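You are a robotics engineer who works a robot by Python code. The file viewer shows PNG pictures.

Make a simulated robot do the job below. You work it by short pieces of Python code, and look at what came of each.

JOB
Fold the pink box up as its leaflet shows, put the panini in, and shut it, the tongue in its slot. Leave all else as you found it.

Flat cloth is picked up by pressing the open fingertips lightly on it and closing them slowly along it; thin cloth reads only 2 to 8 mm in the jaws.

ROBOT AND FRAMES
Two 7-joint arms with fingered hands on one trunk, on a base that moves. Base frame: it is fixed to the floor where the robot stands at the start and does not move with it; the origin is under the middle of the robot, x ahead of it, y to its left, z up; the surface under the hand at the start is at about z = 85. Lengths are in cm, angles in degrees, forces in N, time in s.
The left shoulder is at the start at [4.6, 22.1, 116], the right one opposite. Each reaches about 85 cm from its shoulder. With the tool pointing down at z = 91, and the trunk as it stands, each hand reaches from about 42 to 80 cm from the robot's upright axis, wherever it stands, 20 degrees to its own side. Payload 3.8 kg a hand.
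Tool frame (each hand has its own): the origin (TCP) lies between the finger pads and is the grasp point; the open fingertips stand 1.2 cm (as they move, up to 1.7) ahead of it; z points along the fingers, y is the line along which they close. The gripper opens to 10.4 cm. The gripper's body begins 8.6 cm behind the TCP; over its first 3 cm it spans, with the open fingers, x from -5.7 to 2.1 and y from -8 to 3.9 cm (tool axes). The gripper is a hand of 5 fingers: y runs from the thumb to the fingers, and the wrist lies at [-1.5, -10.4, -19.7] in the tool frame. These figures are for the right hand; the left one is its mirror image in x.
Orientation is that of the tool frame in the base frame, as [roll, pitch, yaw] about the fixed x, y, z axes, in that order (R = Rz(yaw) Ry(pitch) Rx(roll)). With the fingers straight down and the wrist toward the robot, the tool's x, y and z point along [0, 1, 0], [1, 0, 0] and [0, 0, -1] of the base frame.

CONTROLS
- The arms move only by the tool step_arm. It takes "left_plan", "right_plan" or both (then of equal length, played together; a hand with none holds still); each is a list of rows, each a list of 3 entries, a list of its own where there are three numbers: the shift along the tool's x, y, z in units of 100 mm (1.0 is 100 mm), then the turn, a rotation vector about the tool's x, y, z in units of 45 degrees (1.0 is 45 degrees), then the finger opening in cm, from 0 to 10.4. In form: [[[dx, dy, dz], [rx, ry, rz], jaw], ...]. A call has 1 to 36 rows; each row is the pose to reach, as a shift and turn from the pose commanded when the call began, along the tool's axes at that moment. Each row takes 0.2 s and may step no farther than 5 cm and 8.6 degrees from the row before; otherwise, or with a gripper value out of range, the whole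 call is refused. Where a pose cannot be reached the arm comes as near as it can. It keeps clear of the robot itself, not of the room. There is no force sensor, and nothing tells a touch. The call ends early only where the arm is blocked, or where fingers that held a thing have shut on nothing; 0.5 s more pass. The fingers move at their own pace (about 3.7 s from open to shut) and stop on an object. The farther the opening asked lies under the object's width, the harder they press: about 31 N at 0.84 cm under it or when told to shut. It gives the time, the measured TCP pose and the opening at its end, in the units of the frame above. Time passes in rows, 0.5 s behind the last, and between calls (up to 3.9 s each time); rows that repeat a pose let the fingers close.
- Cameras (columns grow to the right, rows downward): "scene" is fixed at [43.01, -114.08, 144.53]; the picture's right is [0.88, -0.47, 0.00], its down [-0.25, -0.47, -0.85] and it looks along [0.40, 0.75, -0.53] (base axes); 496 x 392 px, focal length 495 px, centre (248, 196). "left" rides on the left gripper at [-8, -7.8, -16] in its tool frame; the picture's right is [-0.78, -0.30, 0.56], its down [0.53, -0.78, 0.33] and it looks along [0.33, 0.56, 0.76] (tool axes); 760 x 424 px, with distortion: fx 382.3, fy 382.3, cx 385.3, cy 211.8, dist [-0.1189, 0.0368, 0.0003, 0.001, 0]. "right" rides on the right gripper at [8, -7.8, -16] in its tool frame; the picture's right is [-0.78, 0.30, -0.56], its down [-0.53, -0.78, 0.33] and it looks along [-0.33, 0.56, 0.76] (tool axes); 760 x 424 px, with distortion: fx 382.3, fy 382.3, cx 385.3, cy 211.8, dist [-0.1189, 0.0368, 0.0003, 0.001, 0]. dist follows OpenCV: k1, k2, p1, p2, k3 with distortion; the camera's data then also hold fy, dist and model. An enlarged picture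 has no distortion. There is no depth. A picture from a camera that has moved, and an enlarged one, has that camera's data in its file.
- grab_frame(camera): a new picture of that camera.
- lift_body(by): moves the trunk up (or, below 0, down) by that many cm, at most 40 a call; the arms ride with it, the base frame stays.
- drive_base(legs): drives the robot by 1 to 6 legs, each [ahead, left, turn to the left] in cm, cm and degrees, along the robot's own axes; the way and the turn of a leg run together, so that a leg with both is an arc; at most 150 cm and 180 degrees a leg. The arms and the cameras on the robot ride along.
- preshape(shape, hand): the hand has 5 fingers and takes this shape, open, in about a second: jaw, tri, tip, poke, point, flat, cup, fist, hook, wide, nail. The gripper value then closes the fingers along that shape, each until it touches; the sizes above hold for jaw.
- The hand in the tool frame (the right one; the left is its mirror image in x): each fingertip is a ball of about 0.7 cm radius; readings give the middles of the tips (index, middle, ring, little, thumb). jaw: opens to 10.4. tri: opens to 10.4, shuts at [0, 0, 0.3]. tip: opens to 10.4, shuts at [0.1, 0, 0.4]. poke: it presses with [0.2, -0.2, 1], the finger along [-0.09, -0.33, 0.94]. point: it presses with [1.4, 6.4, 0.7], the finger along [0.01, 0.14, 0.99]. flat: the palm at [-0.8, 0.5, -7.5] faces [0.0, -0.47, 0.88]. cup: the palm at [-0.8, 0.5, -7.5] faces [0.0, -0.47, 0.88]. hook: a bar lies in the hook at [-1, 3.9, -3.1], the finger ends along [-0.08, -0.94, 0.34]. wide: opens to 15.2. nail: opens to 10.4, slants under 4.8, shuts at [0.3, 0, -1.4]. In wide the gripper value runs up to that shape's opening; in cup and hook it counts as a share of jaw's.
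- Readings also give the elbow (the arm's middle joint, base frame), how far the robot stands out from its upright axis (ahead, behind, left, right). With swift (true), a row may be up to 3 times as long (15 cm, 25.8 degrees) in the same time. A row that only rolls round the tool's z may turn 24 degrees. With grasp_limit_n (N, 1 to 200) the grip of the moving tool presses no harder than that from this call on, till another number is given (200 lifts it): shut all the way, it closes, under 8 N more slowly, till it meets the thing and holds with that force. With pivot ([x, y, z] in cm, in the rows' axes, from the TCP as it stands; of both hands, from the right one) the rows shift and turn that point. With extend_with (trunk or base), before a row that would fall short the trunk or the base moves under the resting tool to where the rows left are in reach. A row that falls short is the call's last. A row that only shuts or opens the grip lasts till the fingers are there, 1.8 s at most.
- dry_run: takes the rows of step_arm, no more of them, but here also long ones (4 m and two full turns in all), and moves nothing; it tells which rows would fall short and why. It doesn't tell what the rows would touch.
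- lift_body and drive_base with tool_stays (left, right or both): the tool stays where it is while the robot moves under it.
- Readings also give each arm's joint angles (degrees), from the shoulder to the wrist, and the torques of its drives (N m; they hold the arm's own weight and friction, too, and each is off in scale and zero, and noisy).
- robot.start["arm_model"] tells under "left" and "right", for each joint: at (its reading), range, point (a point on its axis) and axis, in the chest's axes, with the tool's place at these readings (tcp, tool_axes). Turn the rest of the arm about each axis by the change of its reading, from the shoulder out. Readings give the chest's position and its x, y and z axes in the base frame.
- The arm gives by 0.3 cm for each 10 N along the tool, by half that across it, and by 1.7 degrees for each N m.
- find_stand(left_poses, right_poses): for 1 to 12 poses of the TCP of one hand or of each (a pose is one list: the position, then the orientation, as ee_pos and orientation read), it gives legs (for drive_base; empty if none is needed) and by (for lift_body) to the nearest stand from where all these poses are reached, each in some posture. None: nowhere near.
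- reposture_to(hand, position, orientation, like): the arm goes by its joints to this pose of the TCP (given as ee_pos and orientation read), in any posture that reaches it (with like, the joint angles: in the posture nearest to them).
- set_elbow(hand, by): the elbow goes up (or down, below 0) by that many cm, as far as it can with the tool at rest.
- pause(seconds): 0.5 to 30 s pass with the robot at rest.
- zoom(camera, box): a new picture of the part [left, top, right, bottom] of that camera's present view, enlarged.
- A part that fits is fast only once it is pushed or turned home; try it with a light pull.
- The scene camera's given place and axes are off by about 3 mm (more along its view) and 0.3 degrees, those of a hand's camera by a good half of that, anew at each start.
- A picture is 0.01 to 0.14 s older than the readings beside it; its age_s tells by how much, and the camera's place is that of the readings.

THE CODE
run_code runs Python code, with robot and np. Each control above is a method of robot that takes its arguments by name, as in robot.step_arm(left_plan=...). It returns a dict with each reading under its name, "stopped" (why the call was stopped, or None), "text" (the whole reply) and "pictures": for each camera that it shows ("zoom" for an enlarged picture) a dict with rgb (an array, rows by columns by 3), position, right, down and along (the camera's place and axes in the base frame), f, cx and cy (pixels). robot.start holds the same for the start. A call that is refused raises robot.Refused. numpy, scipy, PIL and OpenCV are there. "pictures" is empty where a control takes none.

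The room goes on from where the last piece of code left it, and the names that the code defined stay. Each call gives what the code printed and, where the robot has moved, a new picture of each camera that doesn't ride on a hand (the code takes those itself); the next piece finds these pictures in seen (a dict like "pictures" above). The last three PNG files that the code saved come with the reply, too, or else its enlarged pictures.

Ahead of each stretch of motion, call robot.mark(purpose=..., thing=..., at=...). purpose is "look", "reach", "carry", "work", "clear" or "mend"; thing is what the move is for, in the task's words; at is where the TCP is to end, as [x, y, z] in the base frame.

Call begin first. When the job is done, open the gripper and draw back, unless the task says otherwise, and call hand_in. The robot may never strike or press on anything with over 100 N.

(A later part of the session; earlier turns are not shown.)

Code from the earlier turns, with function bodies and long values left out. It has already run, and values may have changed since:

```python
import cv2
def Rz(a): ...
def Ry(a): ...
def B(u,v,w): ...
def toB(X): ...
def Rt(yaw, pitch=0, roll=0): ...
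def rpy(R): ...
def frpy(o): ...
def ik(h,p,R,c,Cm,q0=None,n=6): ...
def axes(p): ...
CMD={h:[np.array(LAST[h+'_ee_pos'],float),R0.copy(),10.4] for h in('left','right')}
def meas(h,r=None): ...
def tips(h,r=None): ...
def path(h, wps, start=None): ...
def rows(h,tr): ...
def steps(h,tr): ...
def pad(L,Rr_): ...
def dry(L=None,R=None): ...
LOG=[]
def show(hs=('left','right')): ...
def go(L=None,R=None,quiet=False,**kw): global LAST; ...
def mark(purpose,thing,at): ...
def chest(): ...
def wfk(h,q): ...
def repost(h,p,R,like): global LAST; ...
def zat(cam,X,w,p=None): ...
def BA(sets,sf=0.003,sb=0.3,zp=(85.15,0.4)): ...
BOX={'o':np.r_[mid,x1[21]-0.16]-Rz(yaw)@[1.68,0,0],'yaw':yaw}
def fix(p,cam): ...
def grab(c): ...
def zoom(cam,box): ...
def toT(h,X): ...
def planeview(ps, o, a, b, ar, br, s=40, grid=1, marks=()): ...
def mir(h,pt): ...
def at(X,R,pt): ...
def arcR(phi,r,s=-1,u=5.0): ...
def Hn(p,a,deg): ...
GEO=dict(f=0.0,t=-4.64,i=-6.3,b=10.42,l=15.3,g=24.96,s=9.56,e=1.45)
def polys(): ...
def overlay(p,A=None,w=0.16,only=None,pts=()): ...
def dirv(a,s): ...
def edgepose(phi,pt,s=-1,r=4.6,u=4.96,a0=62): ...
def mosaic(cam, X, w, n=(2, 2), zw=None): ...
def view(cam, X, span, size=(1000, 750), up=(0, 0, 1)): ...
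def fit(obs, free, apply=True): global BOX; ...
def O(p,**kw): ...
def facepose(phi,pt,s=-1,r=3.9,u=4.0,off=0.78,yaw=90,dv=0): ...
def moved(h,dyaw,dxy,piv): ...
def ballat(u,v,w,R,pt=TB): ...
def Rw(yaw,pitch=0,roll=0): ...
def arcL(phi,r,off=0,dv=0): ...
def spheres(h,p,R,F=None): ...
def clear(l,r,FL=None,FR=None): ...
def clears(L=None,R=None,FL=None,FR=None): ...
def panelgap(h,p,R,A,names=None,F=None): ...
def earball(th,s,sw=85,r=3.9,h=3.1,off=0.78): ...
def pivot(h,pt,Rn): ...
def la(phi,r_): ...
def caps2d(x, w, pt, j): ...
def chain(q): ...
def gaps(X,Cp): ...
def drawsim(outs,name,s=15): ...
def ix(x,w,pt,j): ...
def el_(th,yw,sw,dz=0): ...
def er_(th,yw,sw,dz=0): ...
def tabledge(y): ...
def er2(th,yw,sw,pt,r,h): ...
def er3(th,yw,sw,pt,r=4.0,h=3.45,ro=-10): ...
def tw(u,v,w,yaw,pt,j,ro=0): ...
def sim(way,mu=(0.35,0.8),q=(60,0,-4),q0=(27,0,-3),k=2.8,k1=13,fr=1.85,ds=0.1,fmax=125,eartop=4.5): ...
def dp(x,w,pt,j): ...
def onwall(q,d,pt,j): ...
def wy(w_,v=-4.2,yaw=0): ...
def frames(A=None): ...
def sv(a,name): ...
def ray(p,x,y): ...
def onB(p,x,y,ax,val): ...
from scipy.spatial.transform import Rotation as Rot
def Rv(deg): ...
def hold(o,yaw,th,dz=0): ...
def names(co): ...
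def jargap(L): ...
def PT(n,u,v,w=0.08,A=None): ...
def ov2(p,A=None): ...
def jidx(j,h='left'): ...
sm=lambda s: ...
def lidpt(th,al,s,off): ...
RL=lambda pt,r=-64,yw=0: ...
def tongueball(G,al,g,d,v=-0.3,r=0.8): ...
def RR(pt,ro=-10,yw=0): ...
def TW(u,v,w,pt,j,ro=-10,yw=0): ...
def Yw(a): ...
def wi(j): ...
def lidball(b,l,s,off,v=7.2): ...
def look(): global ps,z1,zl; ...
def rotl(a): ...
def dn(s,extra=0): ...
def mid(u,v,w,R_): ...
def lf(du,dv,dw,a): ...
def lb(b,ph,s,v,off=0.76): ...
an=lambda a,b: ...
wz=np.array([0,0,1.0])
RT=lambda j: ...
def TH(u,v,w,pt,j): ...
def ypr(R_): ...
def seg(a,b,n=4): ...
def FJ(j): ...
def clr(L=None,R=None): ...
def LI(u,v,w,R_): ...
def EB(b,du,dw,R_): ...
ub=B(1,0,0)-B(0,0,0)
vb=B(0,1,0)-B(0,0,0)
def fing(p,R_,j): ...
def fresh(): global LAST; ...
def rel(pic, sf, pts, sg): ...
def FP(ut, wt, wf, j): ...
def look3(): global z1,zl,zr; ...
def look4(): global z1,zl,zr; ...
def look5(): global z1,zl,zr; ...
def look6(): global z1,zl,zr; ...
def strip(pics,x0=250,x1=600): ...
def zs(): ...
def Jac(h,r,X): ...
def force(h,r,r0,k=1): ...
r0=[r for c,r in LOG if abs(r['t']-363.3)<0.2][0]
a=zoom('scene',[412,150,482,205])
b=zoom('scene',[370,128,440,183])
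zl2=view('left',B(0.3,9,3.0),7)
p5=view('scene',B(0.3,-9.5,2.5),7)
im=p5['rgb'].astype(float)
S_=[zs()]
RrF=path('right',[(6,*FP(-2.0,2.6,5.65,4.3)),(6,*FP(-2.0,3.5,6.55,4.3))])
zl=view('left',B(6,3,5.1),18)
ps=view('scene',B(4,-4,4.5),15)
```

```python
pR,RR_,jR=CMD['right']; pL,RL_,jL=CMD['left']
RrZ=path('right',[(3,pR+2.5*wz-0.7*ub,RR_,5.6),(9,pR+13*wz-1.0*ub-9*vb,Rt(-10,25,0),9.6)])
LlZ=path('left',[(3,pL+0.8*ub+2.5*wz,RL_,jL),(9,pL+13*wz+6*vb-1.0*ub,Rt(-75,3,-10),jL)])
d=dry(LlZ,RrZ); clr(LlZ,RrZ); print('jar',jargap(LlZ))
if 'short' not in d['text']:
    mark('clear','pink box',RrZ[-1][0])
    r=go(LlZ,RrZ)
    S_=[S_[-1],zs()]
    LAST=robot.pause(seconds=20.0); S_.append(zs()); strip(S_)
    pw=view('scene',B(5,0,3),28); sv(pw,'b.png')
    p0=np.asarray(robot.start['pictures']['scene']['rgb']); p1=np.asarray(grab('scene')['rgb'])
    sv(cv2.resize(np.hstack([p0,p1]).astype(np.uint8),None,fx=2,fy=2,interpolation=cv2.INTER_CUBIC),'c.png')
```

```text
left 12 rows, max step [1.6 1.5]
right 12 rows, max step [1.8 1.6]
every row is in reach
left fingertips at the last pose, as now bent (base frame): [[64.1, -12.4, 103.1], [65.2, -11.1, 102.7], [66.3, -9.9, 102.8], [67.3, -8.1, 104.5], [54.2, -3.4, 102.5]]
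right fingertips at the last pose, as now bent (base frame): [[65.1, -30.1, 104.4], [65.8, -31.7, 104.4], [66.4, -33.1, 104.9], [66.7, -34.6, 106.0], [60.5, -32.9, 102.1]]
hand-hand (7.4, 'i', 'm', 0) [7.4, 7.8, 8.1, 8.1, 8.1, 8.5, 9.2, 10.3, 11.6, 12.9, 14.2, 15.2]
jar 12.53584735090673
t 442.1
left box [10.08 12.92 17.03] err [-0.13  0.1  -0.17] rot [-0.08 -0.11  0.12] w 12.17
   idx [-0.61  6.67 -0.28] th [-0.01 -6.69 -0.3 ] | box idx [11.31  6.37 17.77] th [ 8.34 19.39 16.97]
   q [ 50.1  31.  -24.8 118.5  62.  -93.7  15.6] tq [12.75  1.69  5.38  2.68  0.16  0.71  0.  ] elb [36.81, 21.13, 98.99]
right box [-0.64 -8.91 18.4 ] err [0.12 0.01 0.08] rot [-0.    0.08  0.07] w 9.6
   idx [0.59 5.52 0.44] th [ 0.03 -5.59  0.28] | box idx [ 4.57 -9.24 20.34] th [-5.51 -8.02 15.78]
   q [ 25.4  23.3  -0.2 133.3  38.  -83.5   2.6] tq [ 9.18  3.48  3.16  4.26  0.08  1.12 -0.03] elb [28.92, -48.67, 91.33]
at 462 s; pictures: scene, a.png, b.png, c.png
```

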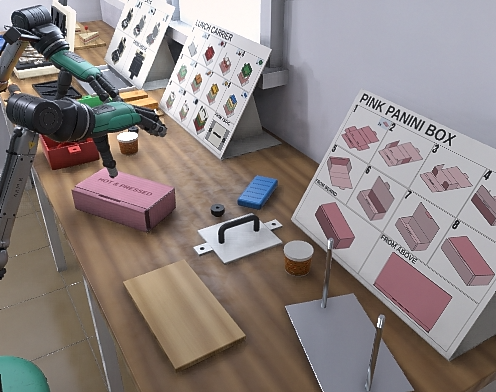

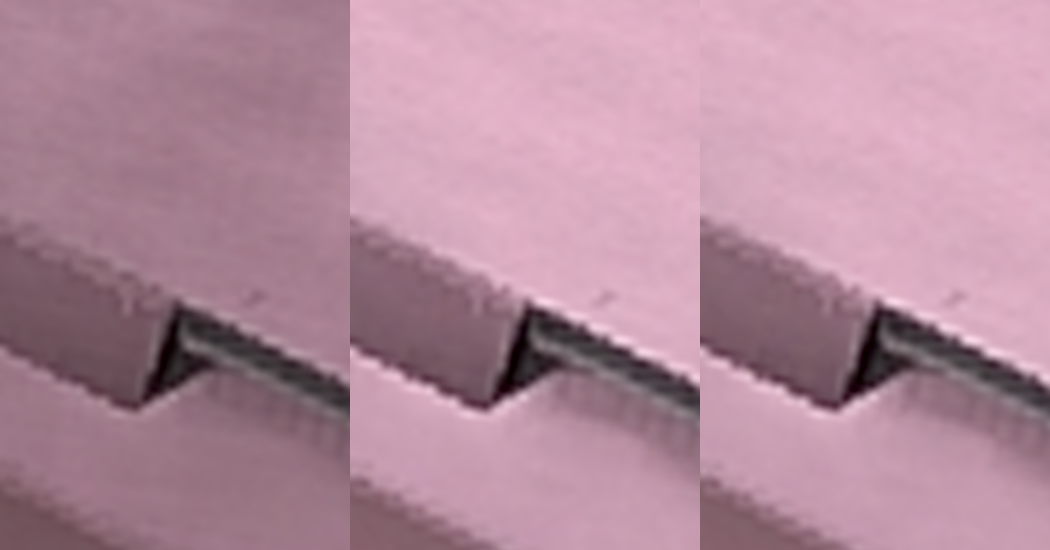

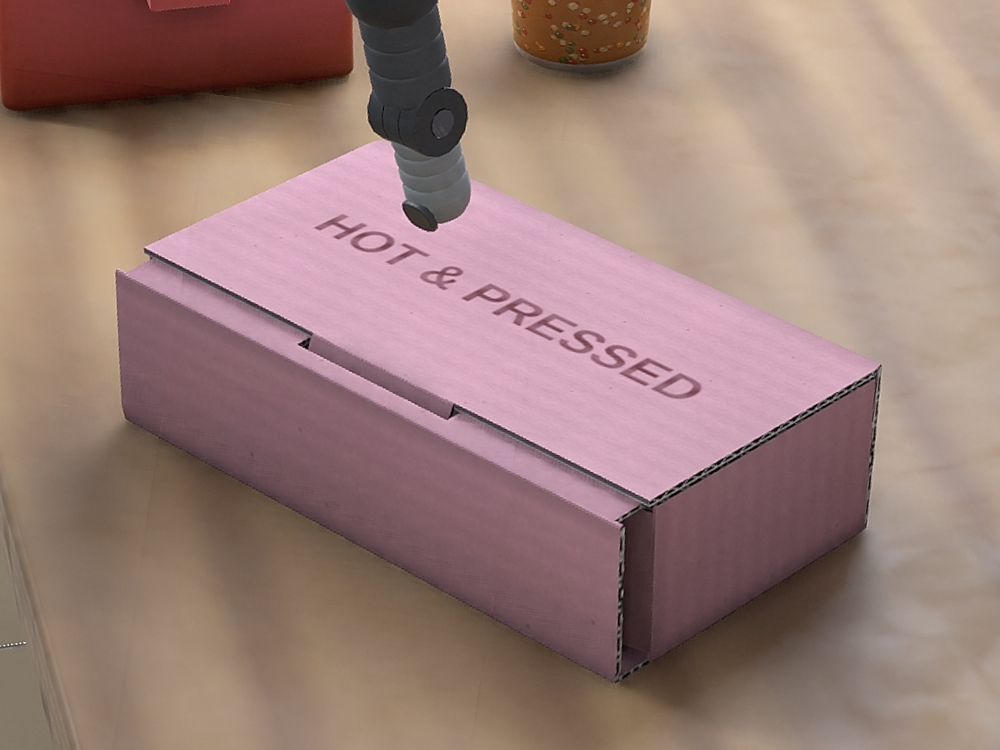

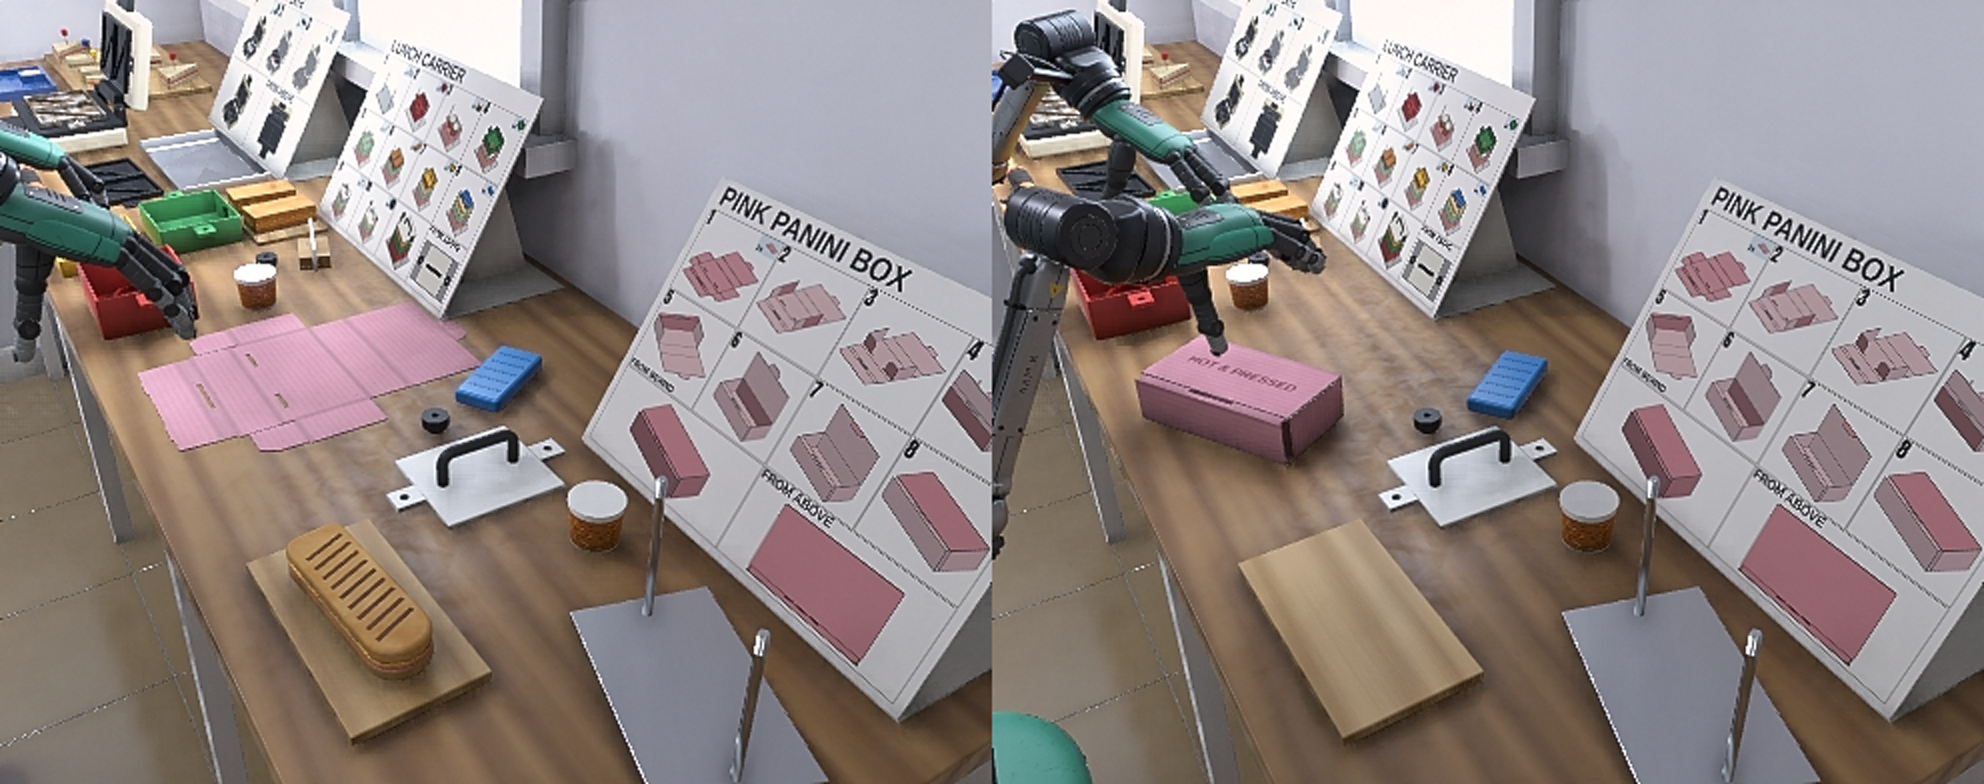

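Request:
hand_in()

```text
Handed in.
```

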